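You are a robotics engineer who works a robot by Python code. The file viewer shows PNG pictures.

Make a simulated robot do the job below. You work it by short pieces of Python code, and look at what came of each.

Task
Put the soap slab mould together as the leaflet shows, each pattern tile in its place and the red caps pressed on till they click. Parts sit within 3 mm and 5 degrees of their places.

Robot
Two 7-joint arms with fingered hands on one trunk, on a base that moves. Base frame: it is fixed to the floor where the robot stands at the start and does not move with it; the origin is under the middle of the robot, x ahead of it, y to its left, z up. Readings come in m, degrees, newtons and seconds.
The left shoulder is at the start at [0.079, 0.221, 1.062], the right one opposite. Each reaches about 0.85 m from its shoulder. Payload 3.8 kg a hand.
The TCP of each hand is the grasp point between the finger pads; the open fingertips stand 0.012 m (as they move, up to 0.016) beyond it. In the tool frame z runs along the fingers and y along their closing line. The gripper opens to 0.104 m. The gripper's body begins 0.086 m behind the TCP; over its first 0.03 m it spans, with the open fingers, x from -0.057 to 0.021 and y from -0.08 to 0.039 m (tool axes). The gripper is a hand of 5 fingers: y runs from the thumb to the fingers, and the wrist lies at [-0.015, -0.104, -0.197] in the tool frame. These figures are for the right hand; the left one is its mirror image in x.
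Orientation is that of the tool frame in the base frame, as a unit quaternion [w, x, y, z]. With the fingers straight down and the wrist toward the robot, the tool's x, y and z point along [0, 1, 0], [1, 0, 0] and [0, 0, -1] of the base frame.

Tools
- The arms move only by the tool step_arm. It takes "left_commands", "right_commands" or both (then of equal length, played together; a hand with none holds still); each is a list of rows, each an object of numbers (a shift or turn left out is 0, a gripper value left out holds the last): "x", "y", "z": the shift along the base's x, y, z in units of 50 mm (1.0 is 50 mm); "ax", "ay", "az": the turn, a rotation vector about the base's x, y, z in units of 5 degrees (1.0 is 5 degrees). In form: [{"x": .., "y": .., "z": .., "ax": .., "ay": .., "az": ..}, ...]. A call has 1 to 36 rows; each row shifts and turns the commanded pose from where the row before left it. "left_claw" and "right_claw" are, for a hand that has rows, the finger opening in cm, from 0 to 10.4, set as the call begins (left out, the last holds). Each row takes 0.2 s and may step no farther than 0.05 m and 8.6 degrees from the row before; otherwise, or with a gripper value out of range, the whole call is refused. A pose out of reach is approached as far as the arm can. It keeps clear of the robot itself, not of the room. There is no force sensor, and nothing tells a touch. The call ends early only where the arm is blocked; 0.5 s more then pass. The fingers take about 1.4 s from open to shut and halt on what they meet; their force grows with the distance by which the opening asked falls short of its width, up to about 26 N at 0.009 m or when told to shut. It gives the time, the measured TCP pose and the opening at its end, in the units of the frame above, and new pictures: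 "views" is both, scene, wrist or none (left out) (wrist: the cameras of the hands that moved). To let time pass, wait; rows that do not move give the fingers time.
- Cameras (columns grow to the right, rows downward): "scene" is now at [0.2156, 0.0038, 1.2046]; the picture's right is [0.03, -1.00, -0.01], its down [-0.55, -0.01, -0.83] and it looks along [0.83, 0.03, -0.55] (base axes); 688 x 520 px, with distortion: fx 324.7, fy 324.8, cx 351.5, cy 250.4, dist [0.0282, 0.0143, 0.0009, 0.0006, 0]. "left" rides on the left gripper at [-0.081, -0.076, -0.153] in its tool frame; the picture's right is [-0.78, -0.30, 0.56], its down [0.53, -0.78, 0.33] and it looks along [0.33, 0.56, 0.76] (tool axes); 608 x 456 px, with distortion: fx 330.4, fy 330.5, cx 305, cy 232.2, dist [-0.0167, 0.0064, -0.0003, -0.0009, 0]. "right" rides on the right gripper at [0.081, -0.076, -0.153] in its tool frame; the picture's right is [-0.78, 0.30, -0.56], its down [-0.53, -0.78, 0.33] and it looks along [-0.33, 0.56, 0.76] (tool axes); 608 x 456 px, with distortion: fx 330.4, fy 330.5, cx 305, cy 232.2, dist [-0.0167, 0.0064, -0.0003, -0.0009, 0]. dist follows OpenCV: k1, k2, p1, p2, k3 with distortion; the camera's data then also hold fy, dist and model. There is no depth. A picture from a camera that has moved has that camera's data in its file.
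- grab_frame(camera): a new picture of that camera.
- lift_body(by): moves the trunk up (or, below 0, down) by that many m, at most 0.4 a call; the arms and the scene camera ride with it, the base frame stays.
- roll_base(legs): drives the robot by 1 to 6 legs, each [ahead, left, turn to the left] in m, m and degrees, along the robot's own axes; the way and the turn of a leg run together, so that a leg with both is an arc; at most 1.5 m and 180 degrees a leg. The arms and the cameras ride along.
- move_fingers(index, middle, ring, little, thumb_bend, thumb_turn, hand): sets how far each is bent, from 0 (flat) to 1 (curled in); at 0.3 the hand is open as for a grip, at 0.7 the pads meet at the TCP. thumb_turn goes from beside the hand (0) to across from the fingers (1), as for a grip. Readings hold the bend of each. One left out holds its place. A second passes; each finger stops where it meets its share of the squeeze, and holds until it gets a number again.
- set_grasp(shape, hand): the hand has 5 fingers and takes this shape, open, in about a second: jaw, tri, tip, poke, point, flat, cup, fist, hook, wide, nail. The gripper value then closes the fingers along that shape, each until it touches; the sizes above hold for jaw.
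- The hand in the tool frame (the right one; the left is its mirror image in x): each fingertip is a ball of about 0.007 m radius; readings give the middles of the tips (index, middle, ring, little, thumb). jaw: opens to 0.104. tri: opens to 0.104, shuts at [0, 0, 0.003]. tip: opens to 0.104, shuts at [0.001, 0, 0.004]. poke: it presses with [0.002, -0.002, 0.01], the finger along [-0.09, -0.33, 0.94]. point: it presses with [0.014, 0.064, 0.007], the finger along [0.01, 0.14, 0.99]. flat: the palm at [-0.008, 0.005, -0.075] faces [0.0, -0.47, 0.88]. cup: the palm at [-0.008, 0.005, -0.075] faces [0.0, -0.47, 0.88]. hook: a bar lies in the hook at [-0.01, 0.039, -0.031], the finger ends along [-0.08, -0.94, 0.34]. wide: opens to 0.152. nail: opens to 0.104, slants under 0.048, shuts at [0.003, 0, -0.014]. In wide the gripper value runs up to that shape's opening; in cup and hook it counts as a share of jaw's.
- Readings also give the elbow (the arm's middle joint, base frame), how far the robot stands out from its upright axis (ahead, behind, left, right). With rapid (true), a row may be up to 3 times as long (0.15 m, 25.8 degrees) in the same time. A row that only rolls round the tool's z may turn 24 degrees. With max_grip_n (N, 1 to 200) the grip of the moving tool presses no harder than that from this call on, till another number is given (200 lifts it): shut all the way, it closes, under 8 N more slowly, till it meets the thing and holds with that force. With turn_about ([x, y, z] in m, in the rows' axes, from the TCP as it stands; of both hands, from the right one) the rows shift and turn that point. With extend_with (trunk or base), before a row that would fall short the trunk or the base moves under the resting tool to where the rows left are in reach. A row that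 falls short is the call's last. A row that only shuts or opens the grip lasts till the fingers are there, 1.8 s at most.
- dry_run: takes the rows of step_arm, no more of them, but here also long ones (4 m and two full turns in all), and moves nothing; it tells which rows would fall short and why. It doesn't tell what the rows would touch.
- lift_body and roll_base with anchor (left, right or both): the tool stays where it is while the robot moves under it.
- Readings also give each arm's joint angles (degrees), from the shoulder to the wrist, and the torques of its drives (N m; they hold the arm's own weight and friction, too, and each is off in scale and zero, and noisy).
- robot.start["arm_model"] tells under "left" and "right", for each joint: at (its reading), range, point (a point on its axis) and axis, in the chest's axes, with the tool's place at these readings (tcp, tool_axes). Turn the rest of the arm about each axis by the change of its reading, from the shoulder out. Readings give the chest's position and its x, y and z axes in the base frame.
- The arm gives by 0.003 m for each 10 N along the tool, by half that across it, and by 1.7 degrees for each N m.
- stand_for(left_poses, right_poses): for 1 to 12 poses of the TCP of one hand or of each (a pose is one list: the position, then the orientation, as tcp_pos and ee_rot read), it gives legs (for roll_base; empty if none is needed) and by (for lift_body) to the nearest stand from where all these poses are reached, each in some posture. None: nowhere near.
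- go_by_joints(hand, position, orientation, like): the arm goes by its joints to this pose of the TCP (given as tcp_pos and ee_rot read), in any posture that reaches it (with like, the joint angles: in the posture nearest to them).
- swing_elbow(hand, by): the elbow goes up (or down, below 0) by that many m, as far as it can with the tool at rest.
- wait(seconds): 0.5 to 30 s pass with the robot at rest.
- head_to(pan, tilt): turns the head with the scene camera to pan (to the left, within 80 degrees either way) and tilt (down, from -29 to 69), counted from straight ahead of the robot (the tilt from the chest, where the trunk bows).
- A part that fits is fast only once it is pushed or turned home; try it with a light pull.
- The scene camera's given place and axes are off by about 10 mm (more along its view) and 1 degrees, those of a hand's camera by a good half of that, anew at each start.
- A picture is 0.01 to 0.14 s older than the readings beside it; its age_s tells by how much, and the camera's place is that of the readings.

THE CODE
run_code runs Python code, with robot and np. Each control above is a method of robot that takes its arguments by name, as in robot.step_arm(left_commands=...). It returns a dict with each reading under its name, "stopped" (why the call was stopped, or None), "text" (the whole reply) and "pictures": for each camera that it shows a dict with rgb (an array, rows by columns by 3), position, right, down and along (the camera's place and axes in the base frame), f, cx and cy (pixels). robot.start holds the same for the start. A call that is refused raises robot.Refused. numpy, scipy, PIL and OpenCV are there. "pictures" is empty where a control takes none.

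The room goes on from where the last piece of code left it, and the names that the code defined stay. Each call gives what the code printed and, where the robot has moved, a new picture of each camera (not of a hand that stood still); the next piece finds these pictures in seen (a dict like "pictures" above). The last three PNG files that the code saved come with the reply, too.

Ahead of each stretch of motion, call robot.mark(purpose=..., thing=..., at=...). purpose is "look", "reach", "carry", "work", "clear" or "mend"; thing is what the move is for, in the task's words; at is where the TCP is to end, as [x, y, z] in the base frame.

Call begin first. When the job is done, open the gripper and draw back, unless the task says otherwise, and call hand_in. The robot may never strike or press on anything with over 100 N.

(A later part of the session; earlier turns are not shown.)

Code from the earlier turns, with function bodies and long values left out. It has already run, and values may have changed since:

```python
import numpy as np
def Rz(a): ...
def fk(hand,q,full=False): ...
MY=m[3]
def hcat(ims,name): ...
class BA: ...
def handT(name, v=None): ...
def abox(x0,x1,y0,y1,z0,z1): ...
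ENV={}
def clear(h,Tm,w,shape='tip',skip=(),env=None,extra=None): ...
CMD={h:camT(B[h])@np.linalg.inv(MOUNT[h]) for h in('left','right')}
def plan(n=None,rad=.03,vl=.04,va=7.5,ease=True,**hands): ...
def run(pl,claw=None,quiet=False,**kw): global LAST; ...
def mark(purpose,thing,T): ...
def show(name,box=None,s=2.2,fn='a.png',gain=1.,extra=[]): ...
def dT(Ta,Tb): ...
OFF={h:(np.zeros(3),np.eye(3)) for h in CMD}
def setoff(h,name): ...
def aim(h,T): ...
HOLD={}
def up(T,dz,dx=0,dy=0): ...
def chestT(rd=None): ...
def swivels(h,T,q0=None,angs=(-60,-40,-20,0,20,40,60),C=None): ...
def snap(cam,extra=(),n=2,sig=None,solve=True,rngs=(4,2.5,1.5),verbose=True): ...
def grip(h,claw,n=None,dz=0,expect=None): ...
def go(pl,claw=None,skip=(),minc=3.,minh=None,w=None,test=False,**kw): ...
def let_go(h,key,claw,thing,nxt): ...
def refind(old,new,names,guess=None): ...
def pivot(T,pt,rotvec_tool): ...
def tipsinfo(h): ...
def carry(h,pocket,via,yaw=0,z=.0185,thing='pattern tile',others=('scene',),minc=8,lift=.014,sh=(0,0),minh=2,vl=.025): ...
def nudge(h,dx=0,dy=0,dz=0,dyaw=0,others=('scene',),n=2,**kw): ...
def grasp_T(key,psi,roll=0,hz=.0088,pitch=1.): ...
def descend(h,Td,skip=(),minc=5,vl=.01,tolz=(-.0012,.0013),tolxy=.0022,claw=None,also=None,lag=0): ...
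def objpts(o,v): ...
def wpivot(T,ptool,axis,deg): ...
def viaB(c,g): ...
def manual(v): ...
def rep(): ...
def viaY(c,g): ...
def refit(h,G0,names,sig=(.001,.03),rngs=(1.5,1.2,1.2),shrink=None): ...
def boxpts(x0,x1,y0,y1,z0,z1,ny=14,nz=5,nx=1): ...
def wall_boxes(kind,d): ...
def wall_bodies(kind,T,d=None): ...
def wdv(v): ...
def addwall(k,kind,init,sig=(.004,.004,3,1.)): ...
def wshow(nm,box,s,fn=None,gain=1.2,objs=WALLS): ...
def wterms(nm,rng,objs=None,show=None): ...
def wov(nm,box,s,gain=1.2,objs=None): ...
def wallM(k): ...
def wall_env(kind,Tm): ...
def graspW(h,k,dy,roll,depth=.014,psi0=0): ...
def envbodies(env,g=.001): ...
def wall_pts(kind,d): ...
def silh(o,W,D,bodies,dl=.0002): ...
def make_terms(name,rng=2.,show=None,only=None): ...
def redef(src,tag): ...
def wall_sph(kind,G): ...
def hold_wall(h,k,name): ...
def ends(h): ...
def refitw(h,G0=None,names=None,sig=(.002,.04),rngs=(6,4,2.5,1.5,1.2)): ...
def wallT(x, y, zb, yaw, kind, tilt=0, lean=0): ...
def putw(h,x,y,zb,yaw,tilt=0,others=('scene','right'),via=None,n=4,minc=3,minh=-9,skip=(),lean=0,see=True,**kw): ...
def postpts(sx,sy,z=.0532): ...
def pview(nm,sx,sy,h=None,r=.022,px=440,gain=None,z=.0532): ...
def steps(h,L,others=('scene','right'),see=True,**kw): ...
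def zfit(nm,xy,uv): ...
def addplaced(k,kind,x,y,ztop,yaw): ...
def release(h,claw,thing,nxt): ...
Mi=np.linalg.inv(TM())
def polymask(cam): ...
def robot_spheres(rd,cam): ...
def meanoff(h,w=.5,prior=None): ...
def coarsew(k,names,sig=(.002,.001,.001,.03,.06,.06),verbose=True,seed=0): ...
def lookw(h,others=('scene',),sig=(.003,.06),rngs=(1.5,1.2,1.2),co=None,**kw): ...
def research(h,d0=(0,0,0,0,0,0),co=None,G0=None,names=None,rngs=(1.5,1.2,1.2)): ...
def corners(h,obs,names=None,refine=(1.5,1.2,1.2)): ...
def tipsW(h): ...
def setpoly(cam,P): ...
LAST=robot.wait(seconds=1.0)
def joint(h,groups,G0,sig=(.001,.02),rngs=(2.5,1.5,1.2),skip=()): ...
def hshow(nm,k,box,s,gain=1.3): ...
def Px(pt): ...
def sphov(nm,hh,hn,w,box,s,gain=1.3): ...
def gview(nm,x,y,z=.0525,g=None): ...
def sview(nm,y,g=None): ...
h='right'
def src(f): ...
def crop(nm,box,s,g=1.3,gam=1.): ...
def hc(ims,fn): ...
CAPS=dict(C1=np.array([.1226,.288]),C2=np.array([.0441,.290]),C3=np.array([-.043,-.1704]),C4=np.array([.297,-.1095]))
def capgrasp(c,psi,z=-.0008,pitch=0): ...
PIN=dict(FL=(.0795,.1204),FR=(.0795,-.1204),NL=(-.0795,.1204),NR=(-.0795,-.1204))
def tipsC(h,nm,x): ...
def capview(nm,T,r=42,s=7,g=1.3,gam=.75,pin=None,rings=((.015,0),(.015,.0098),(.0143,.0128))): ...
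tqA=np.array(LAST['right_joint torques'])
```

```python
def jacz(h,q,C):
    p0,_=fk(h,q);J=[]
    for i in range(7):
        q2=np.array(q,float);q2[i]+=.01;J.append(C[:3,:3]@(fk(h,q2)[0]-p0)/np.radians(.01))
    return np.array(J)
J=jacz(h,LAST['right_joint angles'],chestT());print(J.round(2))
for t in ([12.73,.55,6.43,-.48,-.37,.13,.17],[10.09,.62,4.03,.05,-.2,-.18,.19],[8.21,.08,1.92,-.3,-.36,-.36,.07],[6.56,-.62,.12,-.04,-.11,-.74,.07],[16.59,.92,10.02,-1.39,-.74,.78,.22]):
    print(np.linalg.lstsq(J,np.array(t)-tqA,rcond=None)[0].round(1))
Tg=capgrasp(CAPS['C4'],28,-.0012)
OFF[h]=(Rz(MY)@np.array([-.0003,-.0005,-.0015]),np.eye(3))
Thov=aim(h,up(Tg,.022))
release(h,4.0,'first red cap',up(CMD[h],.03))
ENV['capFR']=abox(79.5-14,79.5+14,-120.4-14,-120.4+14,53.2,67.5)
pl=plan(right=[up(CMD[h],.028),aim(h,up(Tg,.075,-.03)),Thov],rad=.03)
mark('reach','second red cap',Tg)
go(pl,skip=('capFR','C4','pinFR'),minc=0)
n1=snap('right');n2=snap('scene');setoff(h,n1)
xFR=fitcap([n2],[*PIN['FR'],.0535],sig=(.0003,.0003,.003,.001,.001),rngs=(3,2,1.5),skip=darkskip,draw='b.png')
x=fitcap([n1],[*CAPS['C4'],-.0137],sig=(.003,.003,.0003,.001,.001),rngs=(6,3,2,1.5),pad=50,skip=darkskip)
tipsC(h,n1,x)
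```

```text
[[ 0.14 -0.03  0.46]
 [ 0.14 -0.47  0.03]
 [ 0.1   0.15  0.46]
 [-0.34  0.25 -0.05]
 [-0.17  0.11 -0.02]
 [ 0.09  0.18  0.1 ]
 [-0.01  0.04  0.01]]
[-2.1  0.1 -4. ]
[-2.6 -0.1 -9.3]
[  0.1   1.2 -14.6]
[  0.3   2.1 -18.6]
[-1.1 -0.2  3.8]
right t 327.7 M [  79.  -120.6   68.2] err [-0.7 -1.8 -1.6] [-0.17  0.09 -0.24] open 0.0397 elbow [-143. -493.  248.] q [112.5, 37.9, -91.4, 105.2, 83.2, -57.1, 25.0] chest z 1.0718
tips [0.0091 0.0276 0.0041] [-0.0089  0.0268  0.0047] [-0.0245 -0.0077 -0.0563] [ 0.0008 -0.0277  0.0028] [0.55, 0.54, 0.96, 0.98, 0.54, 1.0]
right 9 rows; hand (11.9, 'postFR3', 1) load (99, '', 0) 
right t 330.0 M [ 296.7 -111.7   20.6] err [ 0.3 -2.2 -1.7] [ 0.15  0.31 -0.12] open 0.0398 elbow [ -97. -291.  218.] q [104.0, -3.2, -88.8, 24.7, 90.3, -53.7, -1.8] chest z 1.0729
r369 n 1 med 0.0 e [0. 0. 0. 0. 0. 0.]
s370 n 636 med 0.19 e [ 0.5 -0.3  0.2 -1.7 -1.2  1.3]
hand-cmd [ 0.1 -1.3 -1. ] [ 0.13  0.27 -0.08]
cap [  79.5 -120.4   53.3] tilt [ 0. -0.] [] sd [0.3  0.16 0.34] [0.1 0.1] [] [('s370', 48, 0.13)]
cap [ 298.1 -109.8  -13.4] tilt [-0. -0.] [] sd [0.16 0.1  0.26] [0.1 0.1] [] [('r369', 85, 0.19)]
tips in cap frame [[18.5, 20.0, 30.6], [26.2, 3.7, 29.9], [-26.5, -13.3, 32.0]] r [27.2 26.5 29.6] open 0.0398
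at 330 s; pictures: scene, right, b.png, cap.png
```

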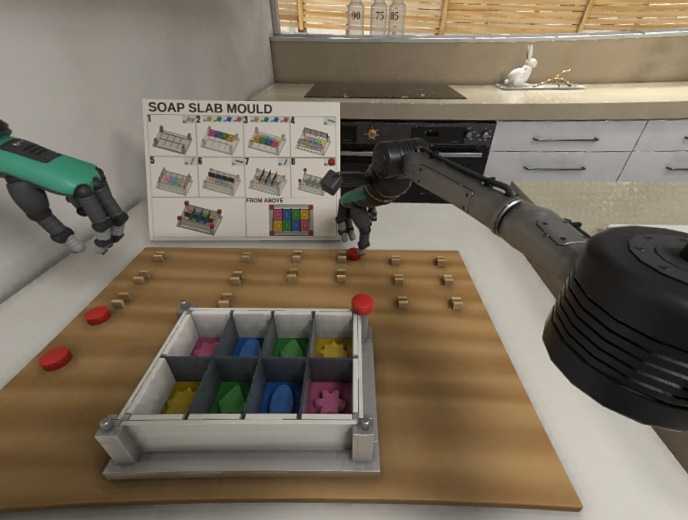

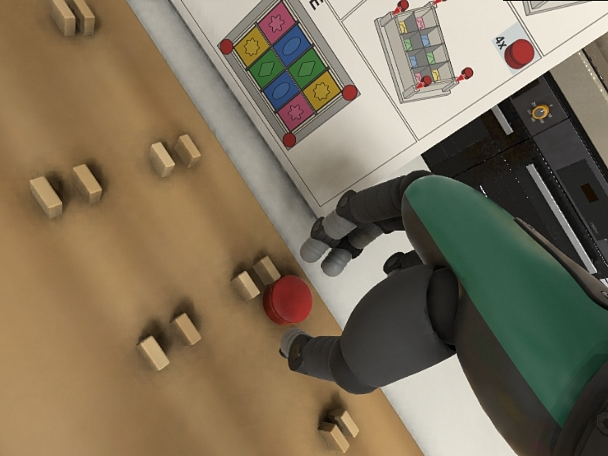

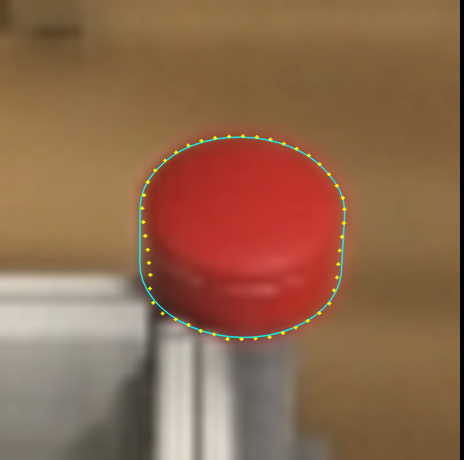

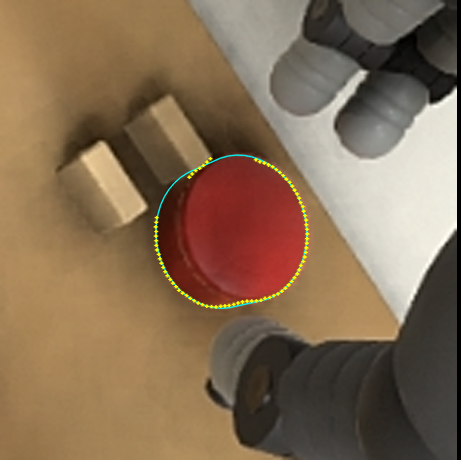

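```python
CAPS['C4']=x[:2].copy()
Tg=capgrasp(CAPS['C4'],28,-.0011)
pl=plan(vl=.008,right=[aim(h,Tg)])
go(pl,skip=('C4',))
n1=snap('right');setoff(h,n1);print('at grasp',*dT(handT(n1),Tg))
x=fitcap([n1],[*CAPS['C4'],-.0137],sig=(.003,.003,.001,.001,.001),rngs=(4,2,1.5),pad=50,skip=darkskip)
tipsC(h,n1,x)
x48=fitcap(['r348'],[*CAPS['C3'],-.0137],sig=(.003,.003,.001,.001,.001),rngs=(4,2,1.5),draw=None,skip=darkskip)
print('ref',(np.linalg.inv(handT('r348'))@capT(x48))[:3,3]*1000,'now',(np.linalg.inv(handT(n1))@capT(x))[:3,3]*1000)
```

```text
right 5 rows; hand (17.9, 'rack2', 3) load (99, '', 0) 
right t 331.4 M [ 298.2 -110.8   -2.2] err [ 1.1 -1.9 -2.1] [-0.38  0.01 -0.36] open 0.0398 elbow [ -93. -292.  207.] q [101.9, -3.5, -89.2, 24.5, 88.8, -51.5, -1.6] chest z 1.073
r371 n 1 med 0.0 e [0. 0. 0. 0. 0. 0.]
hand-cmd [ 0.7 -1.7 -2. ] [-0.32  0.09 -0.22]
at grasp [ 0.7 -0.4 -1. ] [-0.45 -0.18 -0.14]
cap [ 297.6 -109.1  -13.8] tilt [-0. -0.] [] sd [0.33 0.16 0.44] [0.1 0.1] [] [('r371', 69, 0.13)]
tips in cap frame [[20.4, 19.4, 7.5], [28.1, 3.1, 7.0], [-24.6, -13.8, 8.9]] r [28.2 28.3 28.2] open 0.0398
cap [ -43.1 -170.5  -13.9] tilt [ 0. -0.] [] sd [0.42 0.45 0.72] [0.1 0.1] [] [('r348', 60, 0.17)]
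ref [-1.174   0.5311 12.2597] now [ 1.5707  0.4841 11.6507]
at 331 s; pictures: scene, right, cap.png
```

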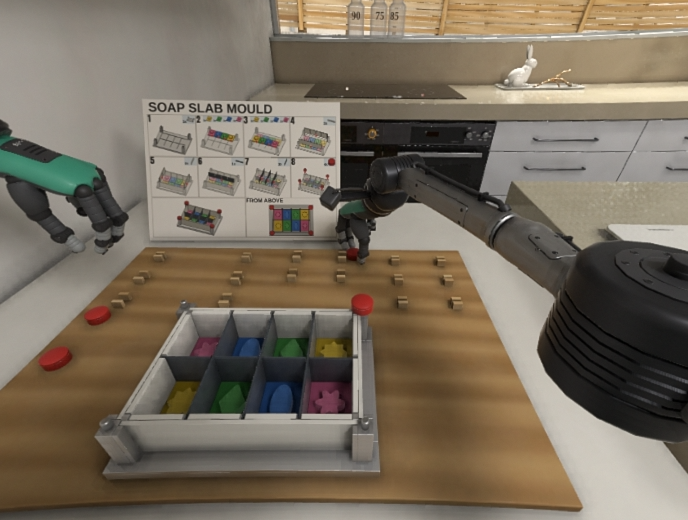

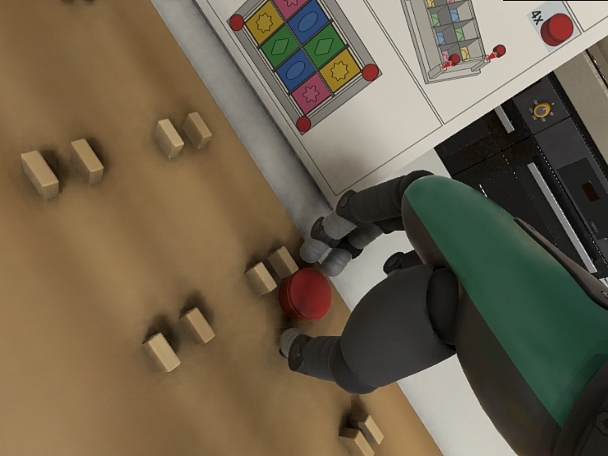

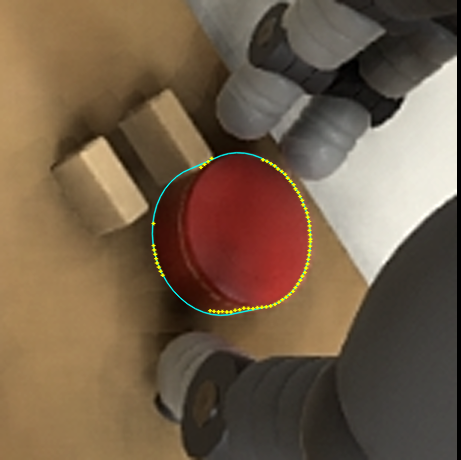

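```python
grip(h,2.3,12,dz=.0005)
run({h:[CMD[h].copy()]})
n1=snap('right');setoff(h,n1)
x=fitcap([n1],[*x[:2],-.0138],sig=(.003,.003,.0004,.001,.001),rngs=(4,2,1.5),pad=50,skip=darkskip)
tipsC(h,n1,x)
hold_cap(h,n1,x);ENV.pop('C4');print(HOLD[h]['G'][:3,3]*1000)
OFF[h]=(Rz(MY)@np.array([-.0005,-.0007,-.001]),np.eye(3))
psN=132
Tf=caphand(h,*PIN['NR'],.0532,psN)
Th=aim(h,caphand(h,*PIN['NR'],.072,psN))
T1=up(CMD[h],.05,-.004,0)
T2=aim(h,caphand(h,.15,-.12,.095,62))
T3=aim(h,caphand(h,*PIN['NR'],.095,psN))
print('final',clear(h,Mi@Tf,.027,'tri'))
pl=plan(right=[T1,T2,T3,Th],rad=.025,vl=.035,va=7)
go(pl,test=True)
for T in pl[h]: print(((Mi@T@HOLD[h]['G'])[:3,3]*1000).round(),end=' ')
swivels(h,Tf,angs=(-20,0,20,40))
```

```text
right t 332.7 M [ 296.6 -112.2   -2.7] err [-0.5 -3.3 -3.1] [-0.38  0.01 -0.36] open 0.0241 elbow [ -96. -293.  208.] q [102.0, -3.0, -89.3, 25.4, 88.6, -51.5, -1.0] chest z 1.0729
tips [0.0084 0.0175 0.004 ] [-0.0092  0.0167  0.0035] [-0.025  -0.0065 -0.0594] [ 0.0003 -0.0205  0.0029] [0.61, 0.62, 0.98, 0.99, 0.6, 1.0]
right t 333.4 M [ 296.6 -112.2   -2.8] err [-0.5 -3.3 -3.2] [-0.38  0.01 -0.36] open 0.0245 elbow [ -96. -293.  208.] q [102.0, -3.0, -89.3, 25.4, 88.6, -51.5, -1.0] chest z 1.0729
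r372 n 1 med 0.0 e [0. 0. 0. 0. 0. 0.]
hand-cmd [ 0.3 -1.5 -3.4] [-0.27  0.05 -0.2 ]
cap [ 294.9 -110.1  -13.9] tilt [ 0. -0.] [] sd [0.22 0.11 0.29] [0.1 0.1] [] [('r372', 72, 0.12)]
tips in cap frame [[14.5, 16.3, 6.3], [22.8, 0.8, 7.4], [-16.5, -10.4, 8.4]] r [21.8 22.8 19.5] open 0.0245
[ 1.6207 -2.0458 10.9111]
final (np.float64(-0.9), 'postNR3')
right 19 rows; hand (10.7, 'rack2', 1) load (1.3, 'rack2', 1) 
[ 293. -108.    9.] [ 287. -109.   39.] [ 260. -111.   52.] [ 232. -113.   63.] [ 205. -115.   74.] [ 177. -117.   85.] [ 150. -119.   95.] [ 127. -119.   96.] [ 105. -120.   96.] [  83. -120.   96.] [  61. -120.   96.] [  39. -120.   96.] [  17. -120.   96.] [  -5. -120.   96.] [ -27. -120.   96.] [ -49. -120.   96.] [ -71. -120.   96.] [ -79. -120.   84.] [ -79. -120.   73.]    -20 err 0.000 miss 0.000 [-133. -469.  157.] [ 88.  32. -65. 107. 114. -90. -57.]
   0 err 0.000 miss 0.000 [-137. -485.  236.] [108.  36. -87. 107. 128. -76. -64.]
   20 err 0.000 miss 0.000 [-150. -475.  314.] [ 128.   33. -109.  107.  144.  -66.  -76.]
   40 err 0.000 miss 0.002 [-170. -441.  381.] [ 145.   25. -128.  107.  164.  -59.  -91.]
at 333 s; pictures: scene, right, cap.png
```

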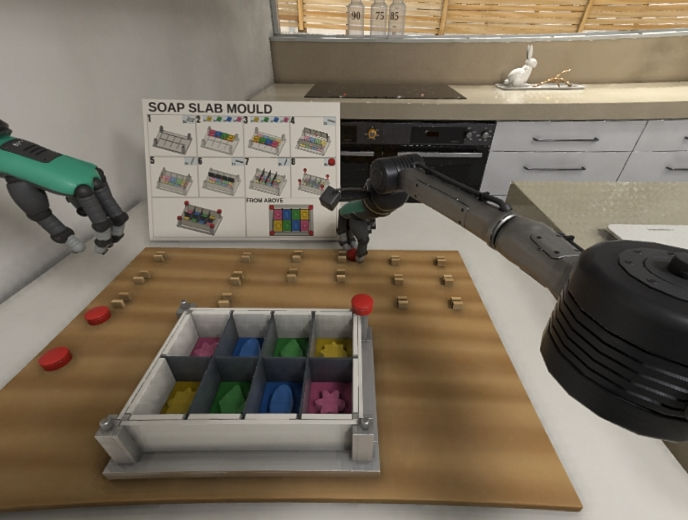

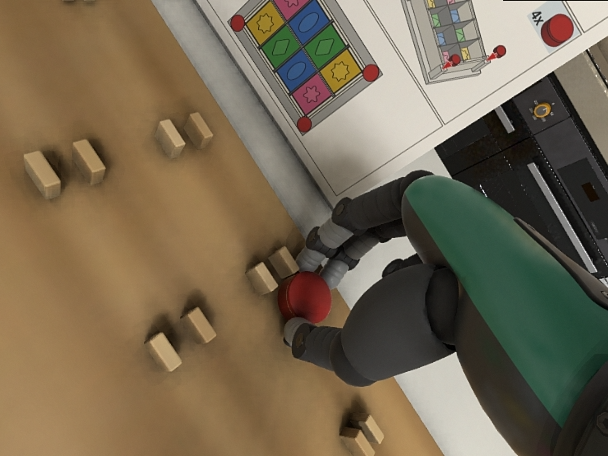

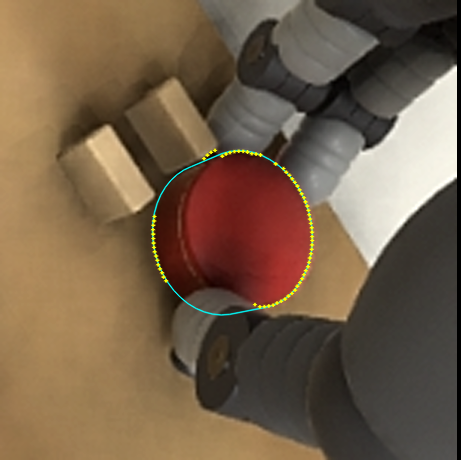

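```python
psN=129
Tf=caphand(h,*PIN['NR'],.0532,psN)
Th=aim(h,caphand(h,*PIN['NR'],.073,psN))
T1=up(CMD[h],.065,0,0)
T2=aim(h,caphand(h,.15,-.122,.097,62))
T3=aim(h,caphand(h,*PIN['NR'],.097,psN))
pl=plan(right=[T1,T2,T3,Th],rad=.025,vl=.035,va=7)
pl[h]=[up(CMD[h],.006)]+pl[h]
mark('carry','second red cap',Tf)
go(pl,minh=1)
x=lookc(h,('scene',),pin='NR',sig=(.002,.002,.001,.04,.04),rngs=(7,4,2,1.5))
```

```text
right 20 rows; hand (11.2, 'rack2', 1) load (1.0, 'rack2', 1) 
right t 337.9 M [ -79.3 -117.8   83.6] err [-0.2 -0.7 -1.3] [ 0.2   0.07 -0.24] open 0.0233 elbow [-133. -487.  202.] q [98.7, 35.1, -73.6, 108.1, 120.8, -82.8, -56.0] chest z 1.0744
r373 n 112 med 0.27 e [-0.6  0.1  0.  -0.3 -3.2 -1. ]
s374 n 437 med 0.21 e [ 0.7 -0.4  0.3 -2.1 -1.1  2. ]
cap [ -79.3 -118.8   69.1] tilt [ 3.2 -1.6] [] sd [0.15 0.17 0.16] [1.1 1.2] [] [('r373', 90, 0.23), ('s374', 48, 0.31)]
  slip [-0.1  1.4 -3. ] [ 3.1 -1.6] from pin [0.2 1.6]
hand-cmd [-0.3 -0.5 -1.9] [ 0.08  0.02 -0.16]
tips in cap frame [[-18.4, 10.2, 9.2], [-2.9, 20.6, 8.7], [12.8, -16.2, 11.3]] r [21.1 20.8 20.6] open 0.0233
  hand z 83.0
at 338 s; pictures: scene, right, cap.png
```

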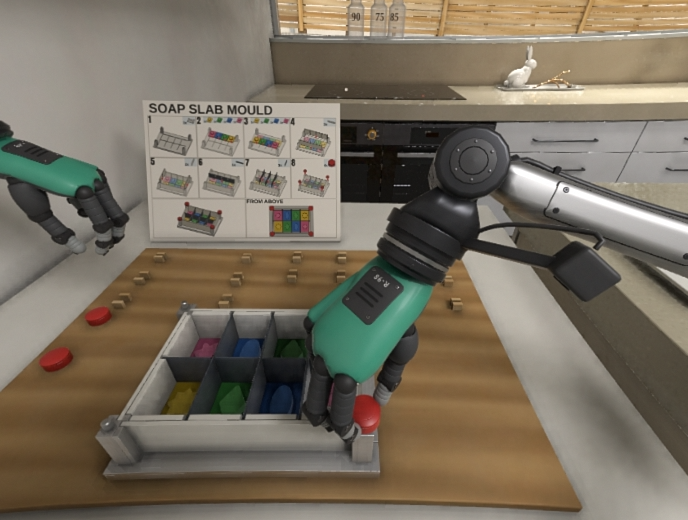

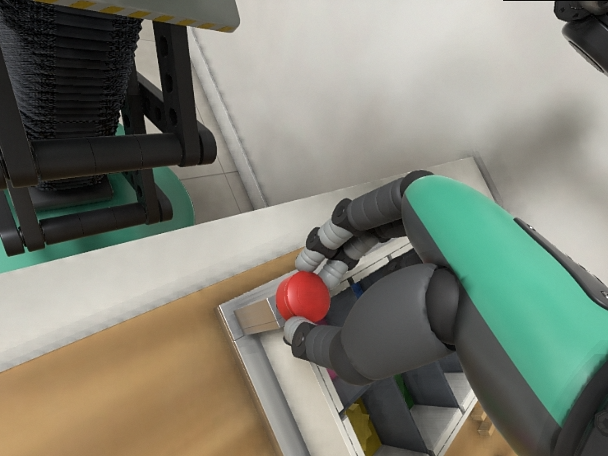

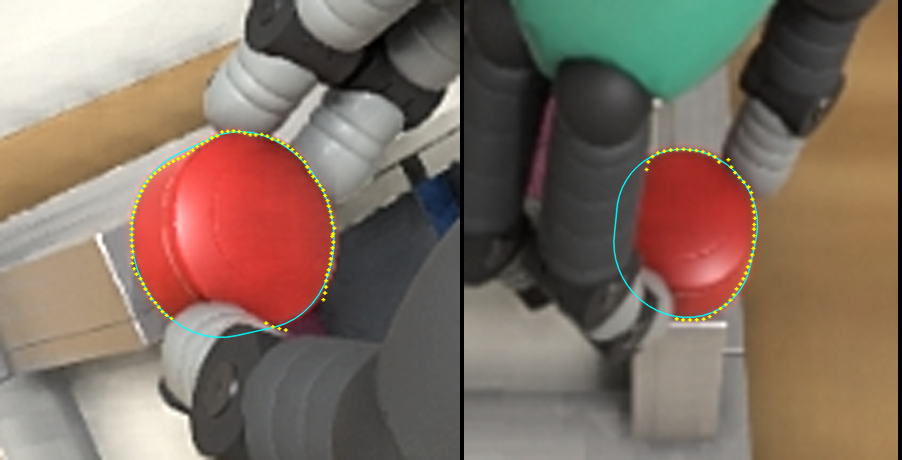

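```python
x2=fitcap(['r373','s374'],np.r_[x[:3],0,0],sig=(.002,.002,.002,.08,.08),rngs=(3,2,1.5,1.5),skip=darkskip,draw=None)
hc([capview('r372',handT('r372')@np.linalg.inv(handT('r372'))@capT(np.r_[.2949,-.1101,-.0139,0,0]),r=36),capview('r373',capT(x2),r=36),capview('s374',capT(x2),r=25,s=10)],'a.png')
hcat([show('r373',(180,220,500,456),2.6,None,1.0),show('s374',(280,340,420,500),4,None,1.0)],'b.png')
```

```text
cap [ -79.1 -118.5   68.9] tilt [ 4.5 -2.9] [] sd [0.16 0.17 0.15] [1.4 1.3] [] [('r373', 92, 0.29), ('s374', 48, 0.22)]
at 338 s; pictures: a.png, b.png
```

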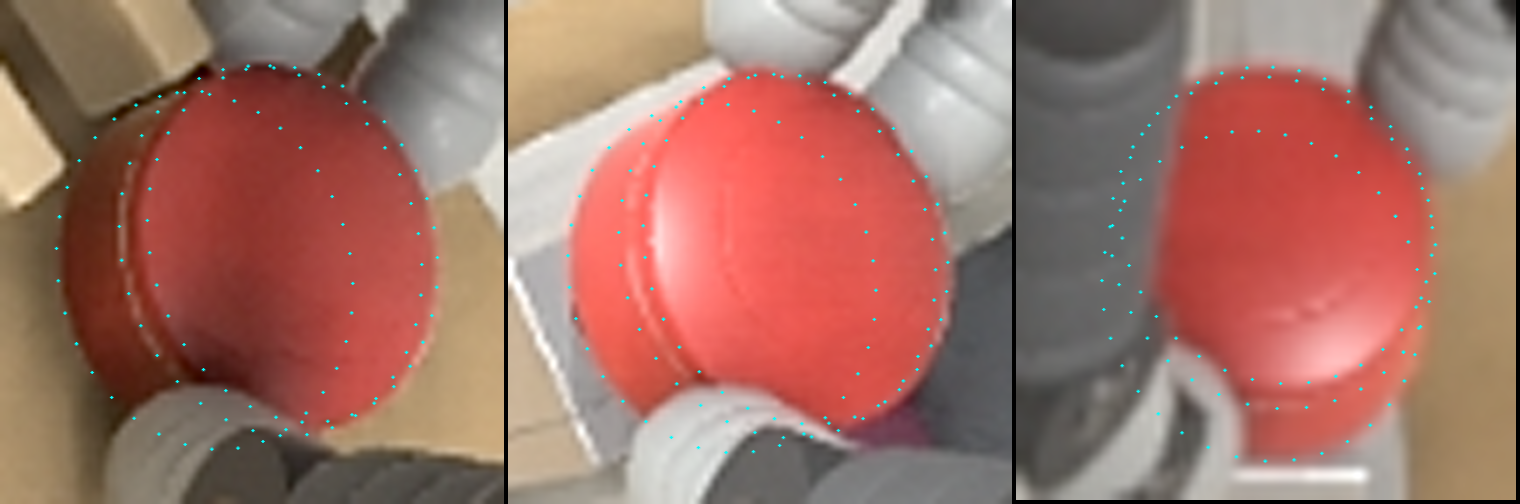

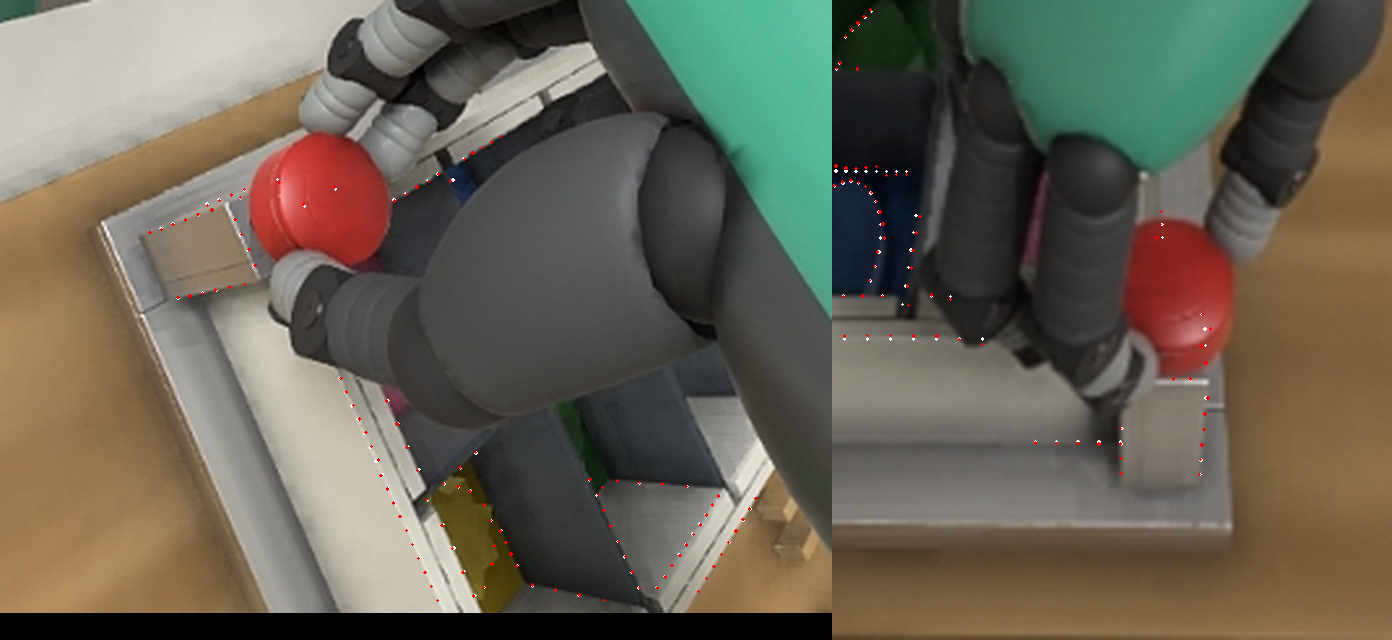

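```python
OFF[h]=(Rz(MY)@np.array([-.0004,-.0006,-.0015]),OFF[h][1])
x=putc(h,'NR',.0648,psN,lev=.8)
```

```text
right 3 rows; hand (9.2, 'pinNR', 3) load (3.3, 'pinNR', 3) 
right t 339.1 M [ -80.  -120.5   78.3] err [-1.2 -2.4 -1.8] [ 0.08 -0.24  0.08] open 0.0243 elbow [-132. -475.  202.] q [99.1, 33.6, -74.7, 106.6, 120.6, -84.7, -55.2] chest z 1.0744
r375 n 99 med 0.26 e [-0.1 -0.2  0.8  0.2 -2.3 -1. ]
s376 n 429 med 0.21 e [ 0.8 -0.4  0.4 -2.1 -1.4  2.2]
cap [ -79.6 -120.7   64.3] tilt [ 0.1 -0.3] [] sd [0.12 0.13 0.15] [0.8 0.9] [] [('r375', 83, 0.22), ('s376', 57, 0.24)]
  slip [-0.1  0.   0.1] [-0.5  0.1] from pin [-0.1 -0.3]
hand-cmd [-0.4 -0.9 -2.1] [ 0.06 -0.17  0.09]
tips in cap frame [[-18.4, 10.0, 9.1], [-3.0, 20.4, 8.7], [14.0, -14.6, 11.8]] r [21.  20.7 20.2] open 0.0243
  hand z 78.0
at 339 s; pictures: scene, right, cap.png
```

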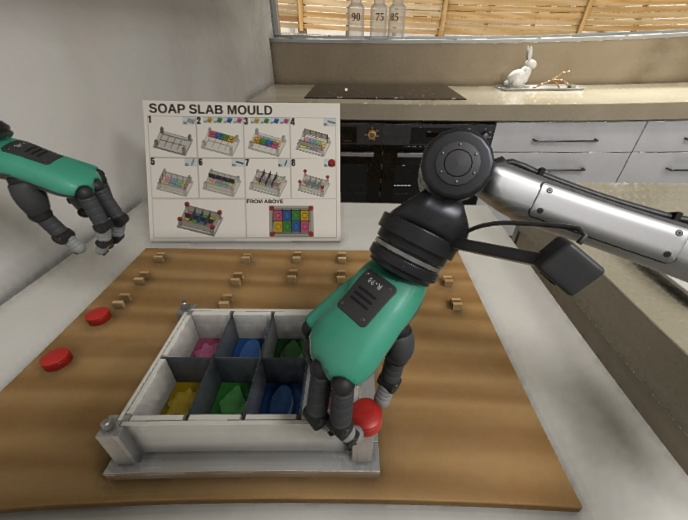

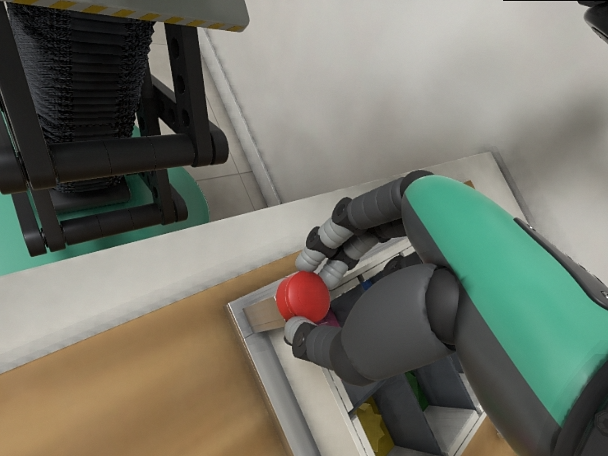

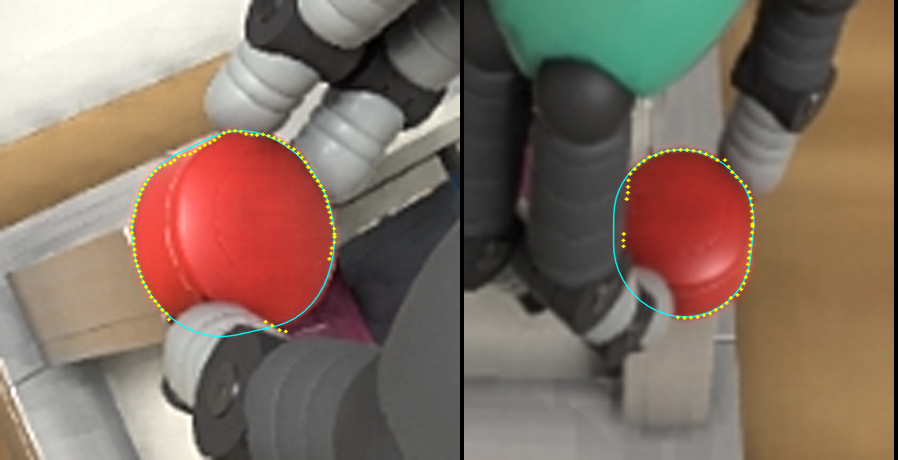

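```python
tqF=np.array(LAST['right_joint torques'])
x=stepc(h,[(.1,.2,-2.2),(0,0,-2.2),(0,0,-2.2),(0,0,-2.2),(0,0,-2.2)],'NR')
def force(h,t0):
    J=jacz(h,LAST[h+'_joint angles'],chestT());f=np.linalg.lstsq(J,np.array(LAST[h+'_joint torques'])-t0,rcond=None)[0];print('  force of hand',(f@Rz(MY)).round(1));return f
force(h,tqF)
```

```text
right t 340.6 M [ -79.3 -119.6   69.5] err [-0.7 -1.8  0.4] [ 0.23 -0.3  -0.03] open 0.0241 elbow [-128. -475.  198.] q [98.0, 33.7, -75.2, 106.8, 119.6, -84.0, -55.8] chest z 1.0744
r377 n 87 med 0.27 e [-1.  -1.1  0.1  0.9 -2.7 -1.2]
s378 n 420 med 0.2 e [ 0.9 -0.3  0.3 -2.1 -1.4  2.7]
cap [ -79.3 -120.1   55. ] tilt [ 1.8 -0.6] [] sd [0.13 0.14 0.16] [0.9 1. ] [] [('r377', 83, 0.24), ('s378', 54, 0.19)]
  slip [0.3 0.3 0.6] [ 1.6 -0.2] from pin [0.2 0.3]
hand-cmd [-0.6 -0.8 -1. ] [ 0.13 -0.2   0.11]
tips in cap frame [[-18.7, 9.9, 8.4], [-3.2, 20.3, 7.6], [13.3, -15.6, 10.9]] r [21.1 20.6 20.6] open 0.0241
  hand z 68.1
  force of hand [ 0.2  0.3 -1.1]
at 341 s; pictures: scene, right, cap.png
```

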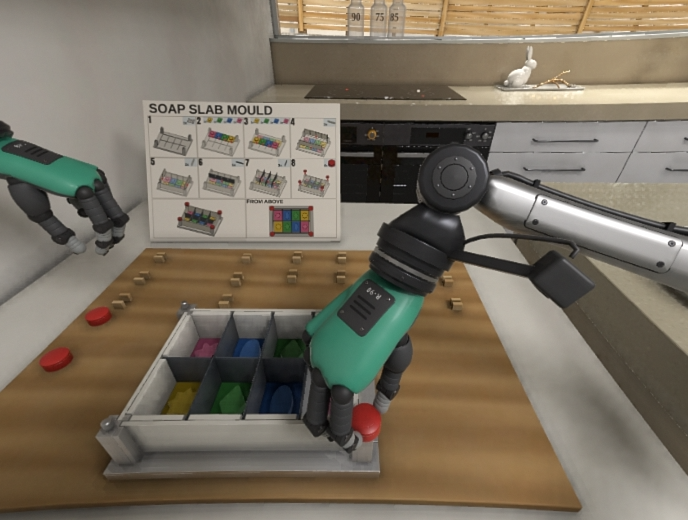

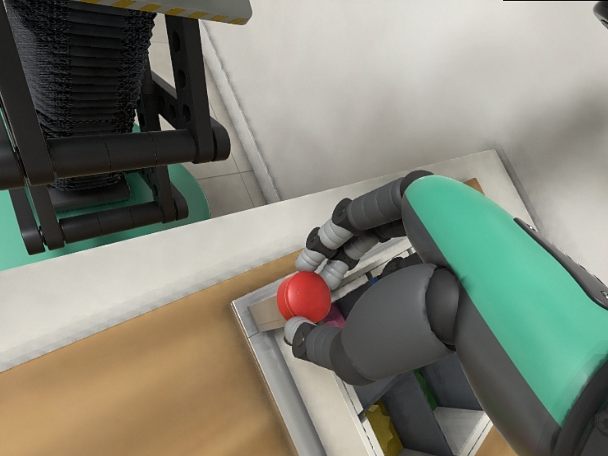

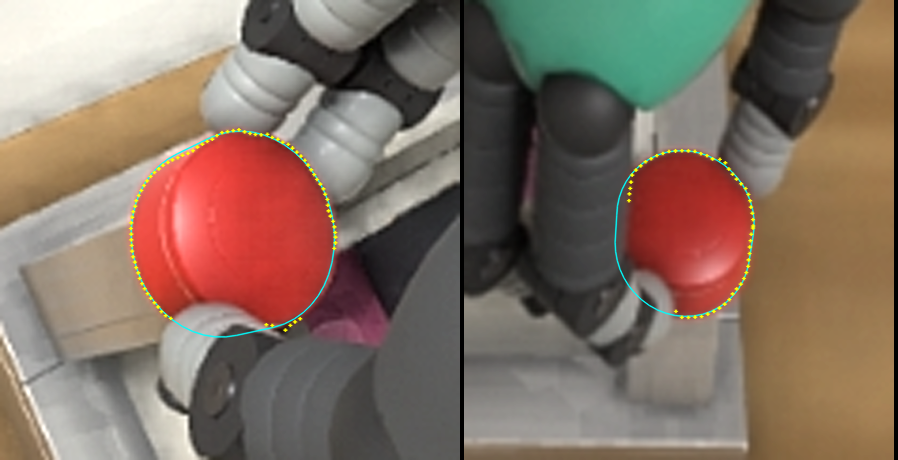

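```python
mark('work','second red cap',up(CMD[h],-.002))
x=stepc(h,[(0,0,-1),(0,0,-1.5),(0,0,-2),(0,0,-2),(0,0,-2),(0,0,-2),(0,0,-2.5)],'NR',claw={h:1.9},max_grip_n=26)
force(h,tqF)
```

```text
right t 342.4 M [ -79.2 -118.4   64.4] err [-0.6 -0.6  8.3] [ 0.43 -0.47 -0.03] open 0.0232 elbow [-133. -479.  199.] q [98.5, 34.1, -76.3, 107.1, 119.8, -83.0, -56.4] chest z 1.0723
r379 n 76 med 0.46 e [ 0.   0.5  0.2 -0.3 -0.9  0.3]
s380 n 417 med 0.18 e [ 0.8 -0.4  0.4 -2.3 -1.5  1.8]
cap [ -76.9 -121.6   55.9] tilt [ 2.4 -0.1] [] sd [0.14 0.2  0.24] [1. 1.] [] [('r379', 87, 0.13), ('s380', 45, 1.42)]
  slip [ 0.3 -1.4  4.4] [0.2 0.8] from pin [ 2.6 -1.2]
hand-cmd [ 1.5 -1.   8.5] [ 0.5  -0.49 -0.05]
tips in cap frame [[-17.0, 9.7, 4.5], [-2.8, 20.6, 4.6], [12.6, -14.0, 7.0]] r [19.6 20.8 18.8] open 0.0232
  hand z 64.7
  force of hand [ -0.8   2.3 -20.1]
at 342 s; pictures: scene, right, cap.png
```

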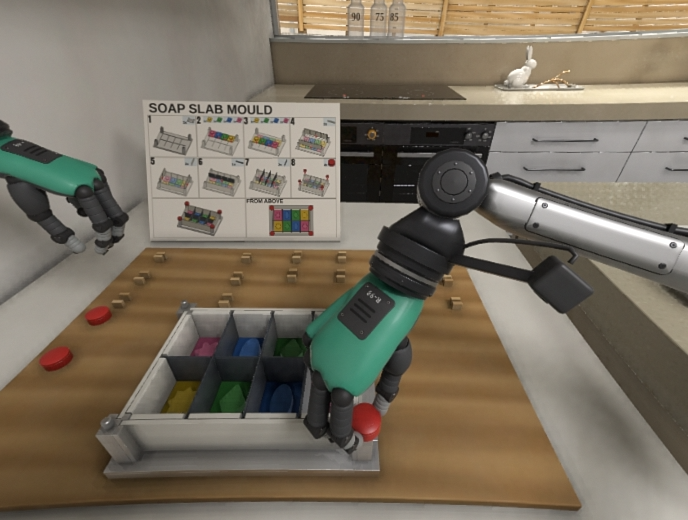

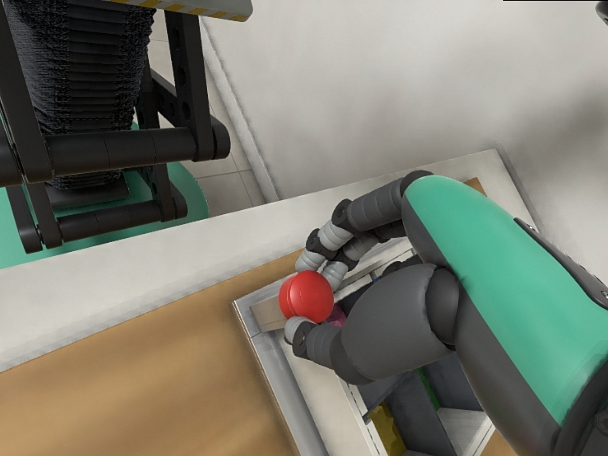

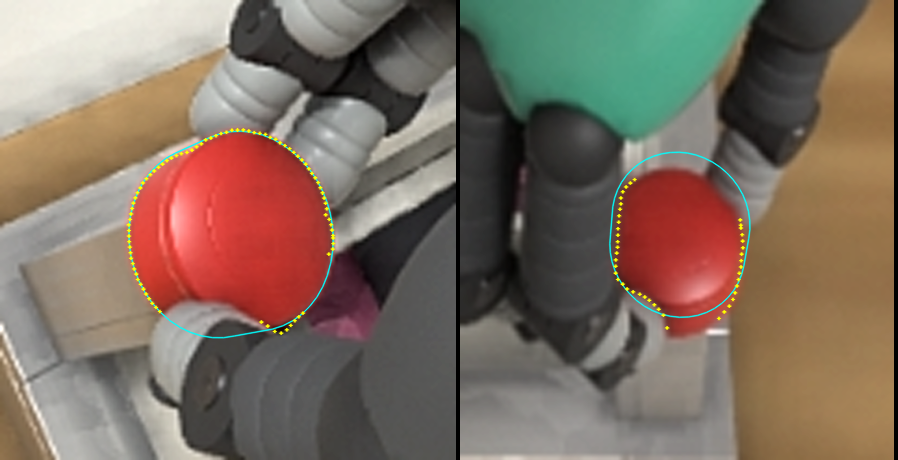

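```python
def capz(names,pin,z0=.054,draw=None,xy=.0002):
    return [fitcap([n],[*PIN[pin],z0],sig=(xy,xy,.004,.003,.003),rngs=(4,2,1.5),skip=darkskip,draw=draw and (n+'.png'),pad=20) for n in names]
capz(['s378','r377'],'NR');capz(['s380','r379'],'NR',draw=True)
capz(['s358','s360','s362','s364','s366','s368','r357','r359','r361','r363','r365','r367'],'FR')
hcat([show('r379',(180,220,500,456),3,None,1.0)],'b.png')
```

```text
cap [ -79.5 -120.3   55. ] tilt [-0. -0.] [] sd [0.19 0.11 0.4 ] [0.2 0.2] [] [('s378', 57, 0.22)]
cap [ -79.4 -120.7   55.7] tilt [0.1 0. ] [] sd [0.07 0.17 0.27] [0.2 0.2] [] [('r377', 84, 0.24)]
cap [ -79.5 -120.4   53.7] tilt [ 0. -0.] [] sd [0.19 0.1  0.4 ] [0.2 0.2] [] [('s380', 52, 0.17)]
cap [ -78.8 -120.6   54.5] tilt [0.  0.1] [] sd [0.16 0.19 0.3 ] [0.2 0.2] [] [('r379', 73, 1.35)]
cap [  79.5 -120.4   54.7] tilt [-0.  0.] [] sd [0.2  0.15 0.3 ] [0.2 0.2] [] [('s358', 34, 0.15)]
cap [  79.5 -120.4   54.4] tilt [-0.  0.] [] sd [0.2  0.16 0.31] [0.2 0.2] [] [('s360', 33, 0.14)]
cap [  79.5 -120.4   53.1] tilt [-0.  0.] [] sd [0.2  0.16 0.29] [0.2 0.2] [] [('s362', 34, 0.12)]
cap [  79.5 -120.4   53. ] tilt [-0. -0.] [] sd [0.2  0.16 0.29] [0.2 0.2] [] [('s364', 33, 0.09)]
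cap [  79.5 -120.4   53.1] tilt [0. 0.] [] sd [0.2  0.16 0.29] [0.2 0.2] [] [('s366', 34, 0.12)]
cap [  79.5 -120.4   53. ] tilt [0. 0.] [] sd [0.2  0.16 0.29] [0.2 0.2] [] [('s368', 34, 0.13)]
cap [  79.2 -120.3   55.5] tilt [-0.  -0.1] [] sd [0.17 0.07 0.23] [0.2 0.2] [] [('r357', 77, 0.2)]
cap [  79.2 -120.3   55.5] tilt [-0.  -0.1] [] sd [0.17 0.07 0.23] [0.2 0.2] [] [('r359', 79, 0.22)]
cap [  79.2 -120.4   54. ] tilt [-0.  -0.1] [] sd [0.18 0.07 0.23] [0.2 0.2] [] [('r361', 79, 0.28)]
cap [  79.1 -120.4   54.1] tilt [-0.  -0.1] [] sd [0.17 0.07 0.23] [0.2 0.2] [] [('r363', 78, 0.26)]
cap [  79.1 -120.4   54.1] tilt [-0.  -0.1] [] sd [0.17 0.07 0.24] [0.2 0.2] [] [('r365', 78, 0.28)]
cap [  79.1 -120.4   54.1] tilt [-0.  -0.1] [] sd [0.17 0.07 0.24] [0.2 0.2] [] [('r367', 80, 0.27)]
at 342 s; pictures: s380.png, r379.png, b.png
```

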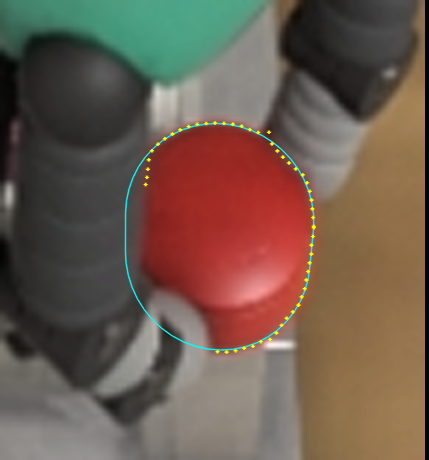

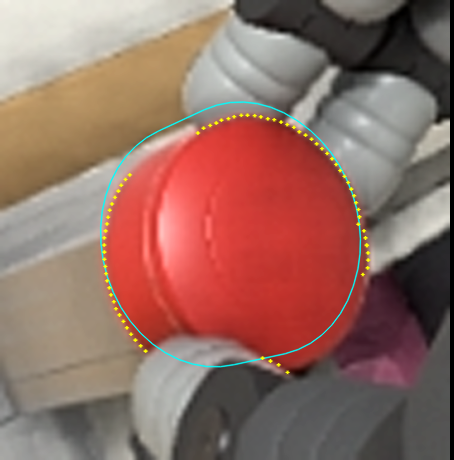

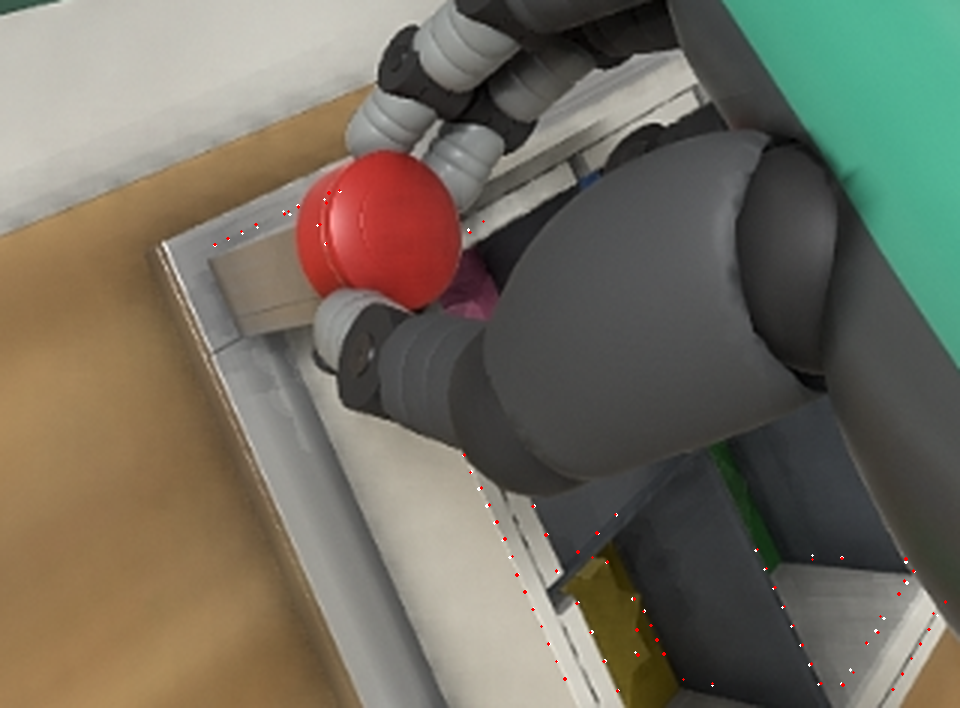

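```python
stepc(h,[(0,0,3.7),(0,0,3.7),(0,0,3.7)],'NR',see=False)
force(h,tqF);tqU=np.array(LAST[h+'_joint torques'])
s1=snap('scene');r1=snap('right');capz([s1,r1],'NR');setoff(h,r1)
stepc(h,[(0,0,0),(0,0,1.4),(0,0,1.4),(0,0,1.4)],'NR',see=False,max_grip_n=9)
force(h,tqU)
s2=snap('scene');r2=snap('right');capz([s2,r2],'NR',draw=True);setoff(h,r2)
```

```text
right t 344.2 M [ -81.1 -119.    66.1] err [-2.4 -1.2 -1.1] [ 0.23 -0.3  -0.03] open 0.0214 elbow [-129. -476.  197.] q [98.7, 33.9, -76.0, 107.0, 120.0, -83.4, -56.0] chest z 1.072
  force of hand [ 1.4  1.8 -2.8]
s381 n 412 med 0.2 e [ 0.8 -0.5  0.5 -2.7 -1.3  2.4]
r382 n 79 med 0.25 e [-0.  -0.1  0.  -0.1 -1.1 -0.8]
cap [ -79.5 -120.3   53.6] tilt [-0. -0.] [] sd [0.19 0.11 0.4 ] [0.2 0.2] [] [('s381', 51, 0.26)]
cap [ -79.4 -120.8   54.4] tilt [0.1 0. ] [] sd [0.07 0.17 0.26] [0.2 0.2] [] [('r382', 85, 0.29)]
hand-cmd [-0.8 -0.7 -1.1] [ 0.16 -0.14  0.13]
right t 345.5 M [ -79.9 -119.1   67.6] err [-1.2 -1.3 -3.8] [ 0.04 -0.14  0.08] open 0.0211 elbow [-131. -479.  201.] q [98.8, 33.8, -75.8, 107.0, 120.0, -83.6, -55.8] chest z 1.0719
  force of hand [ 0.1 -1.6  9.4]
s383 n 413 med 0.21 e [ 0.5 -0.3  0.3 -2.  -0.8  1.9]
r384 n 85 med 0.26 e [-0.4  0.2  0.5  0.5 -2.2 -1.4]
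cap [ -79.5 -120.3   53.5] tilt [-0. -0.] [] sd [0.19 0.11 0.4 ] [0.2 0.2] [] [('s383', 52, 0.23)]
cap [ -79.4 -120.7   54.3] tilt [0.1 0. ] [] sd [0.07 0.17 0.27] [0.2 0.2] [] [('r384', 84, 0.29)]
hand-cmd [-0.5 -0.8 -4.1] [-0.04 -0.2   0.11]
at 346 s; pictures: scene, right, s383.png, r384.png
```

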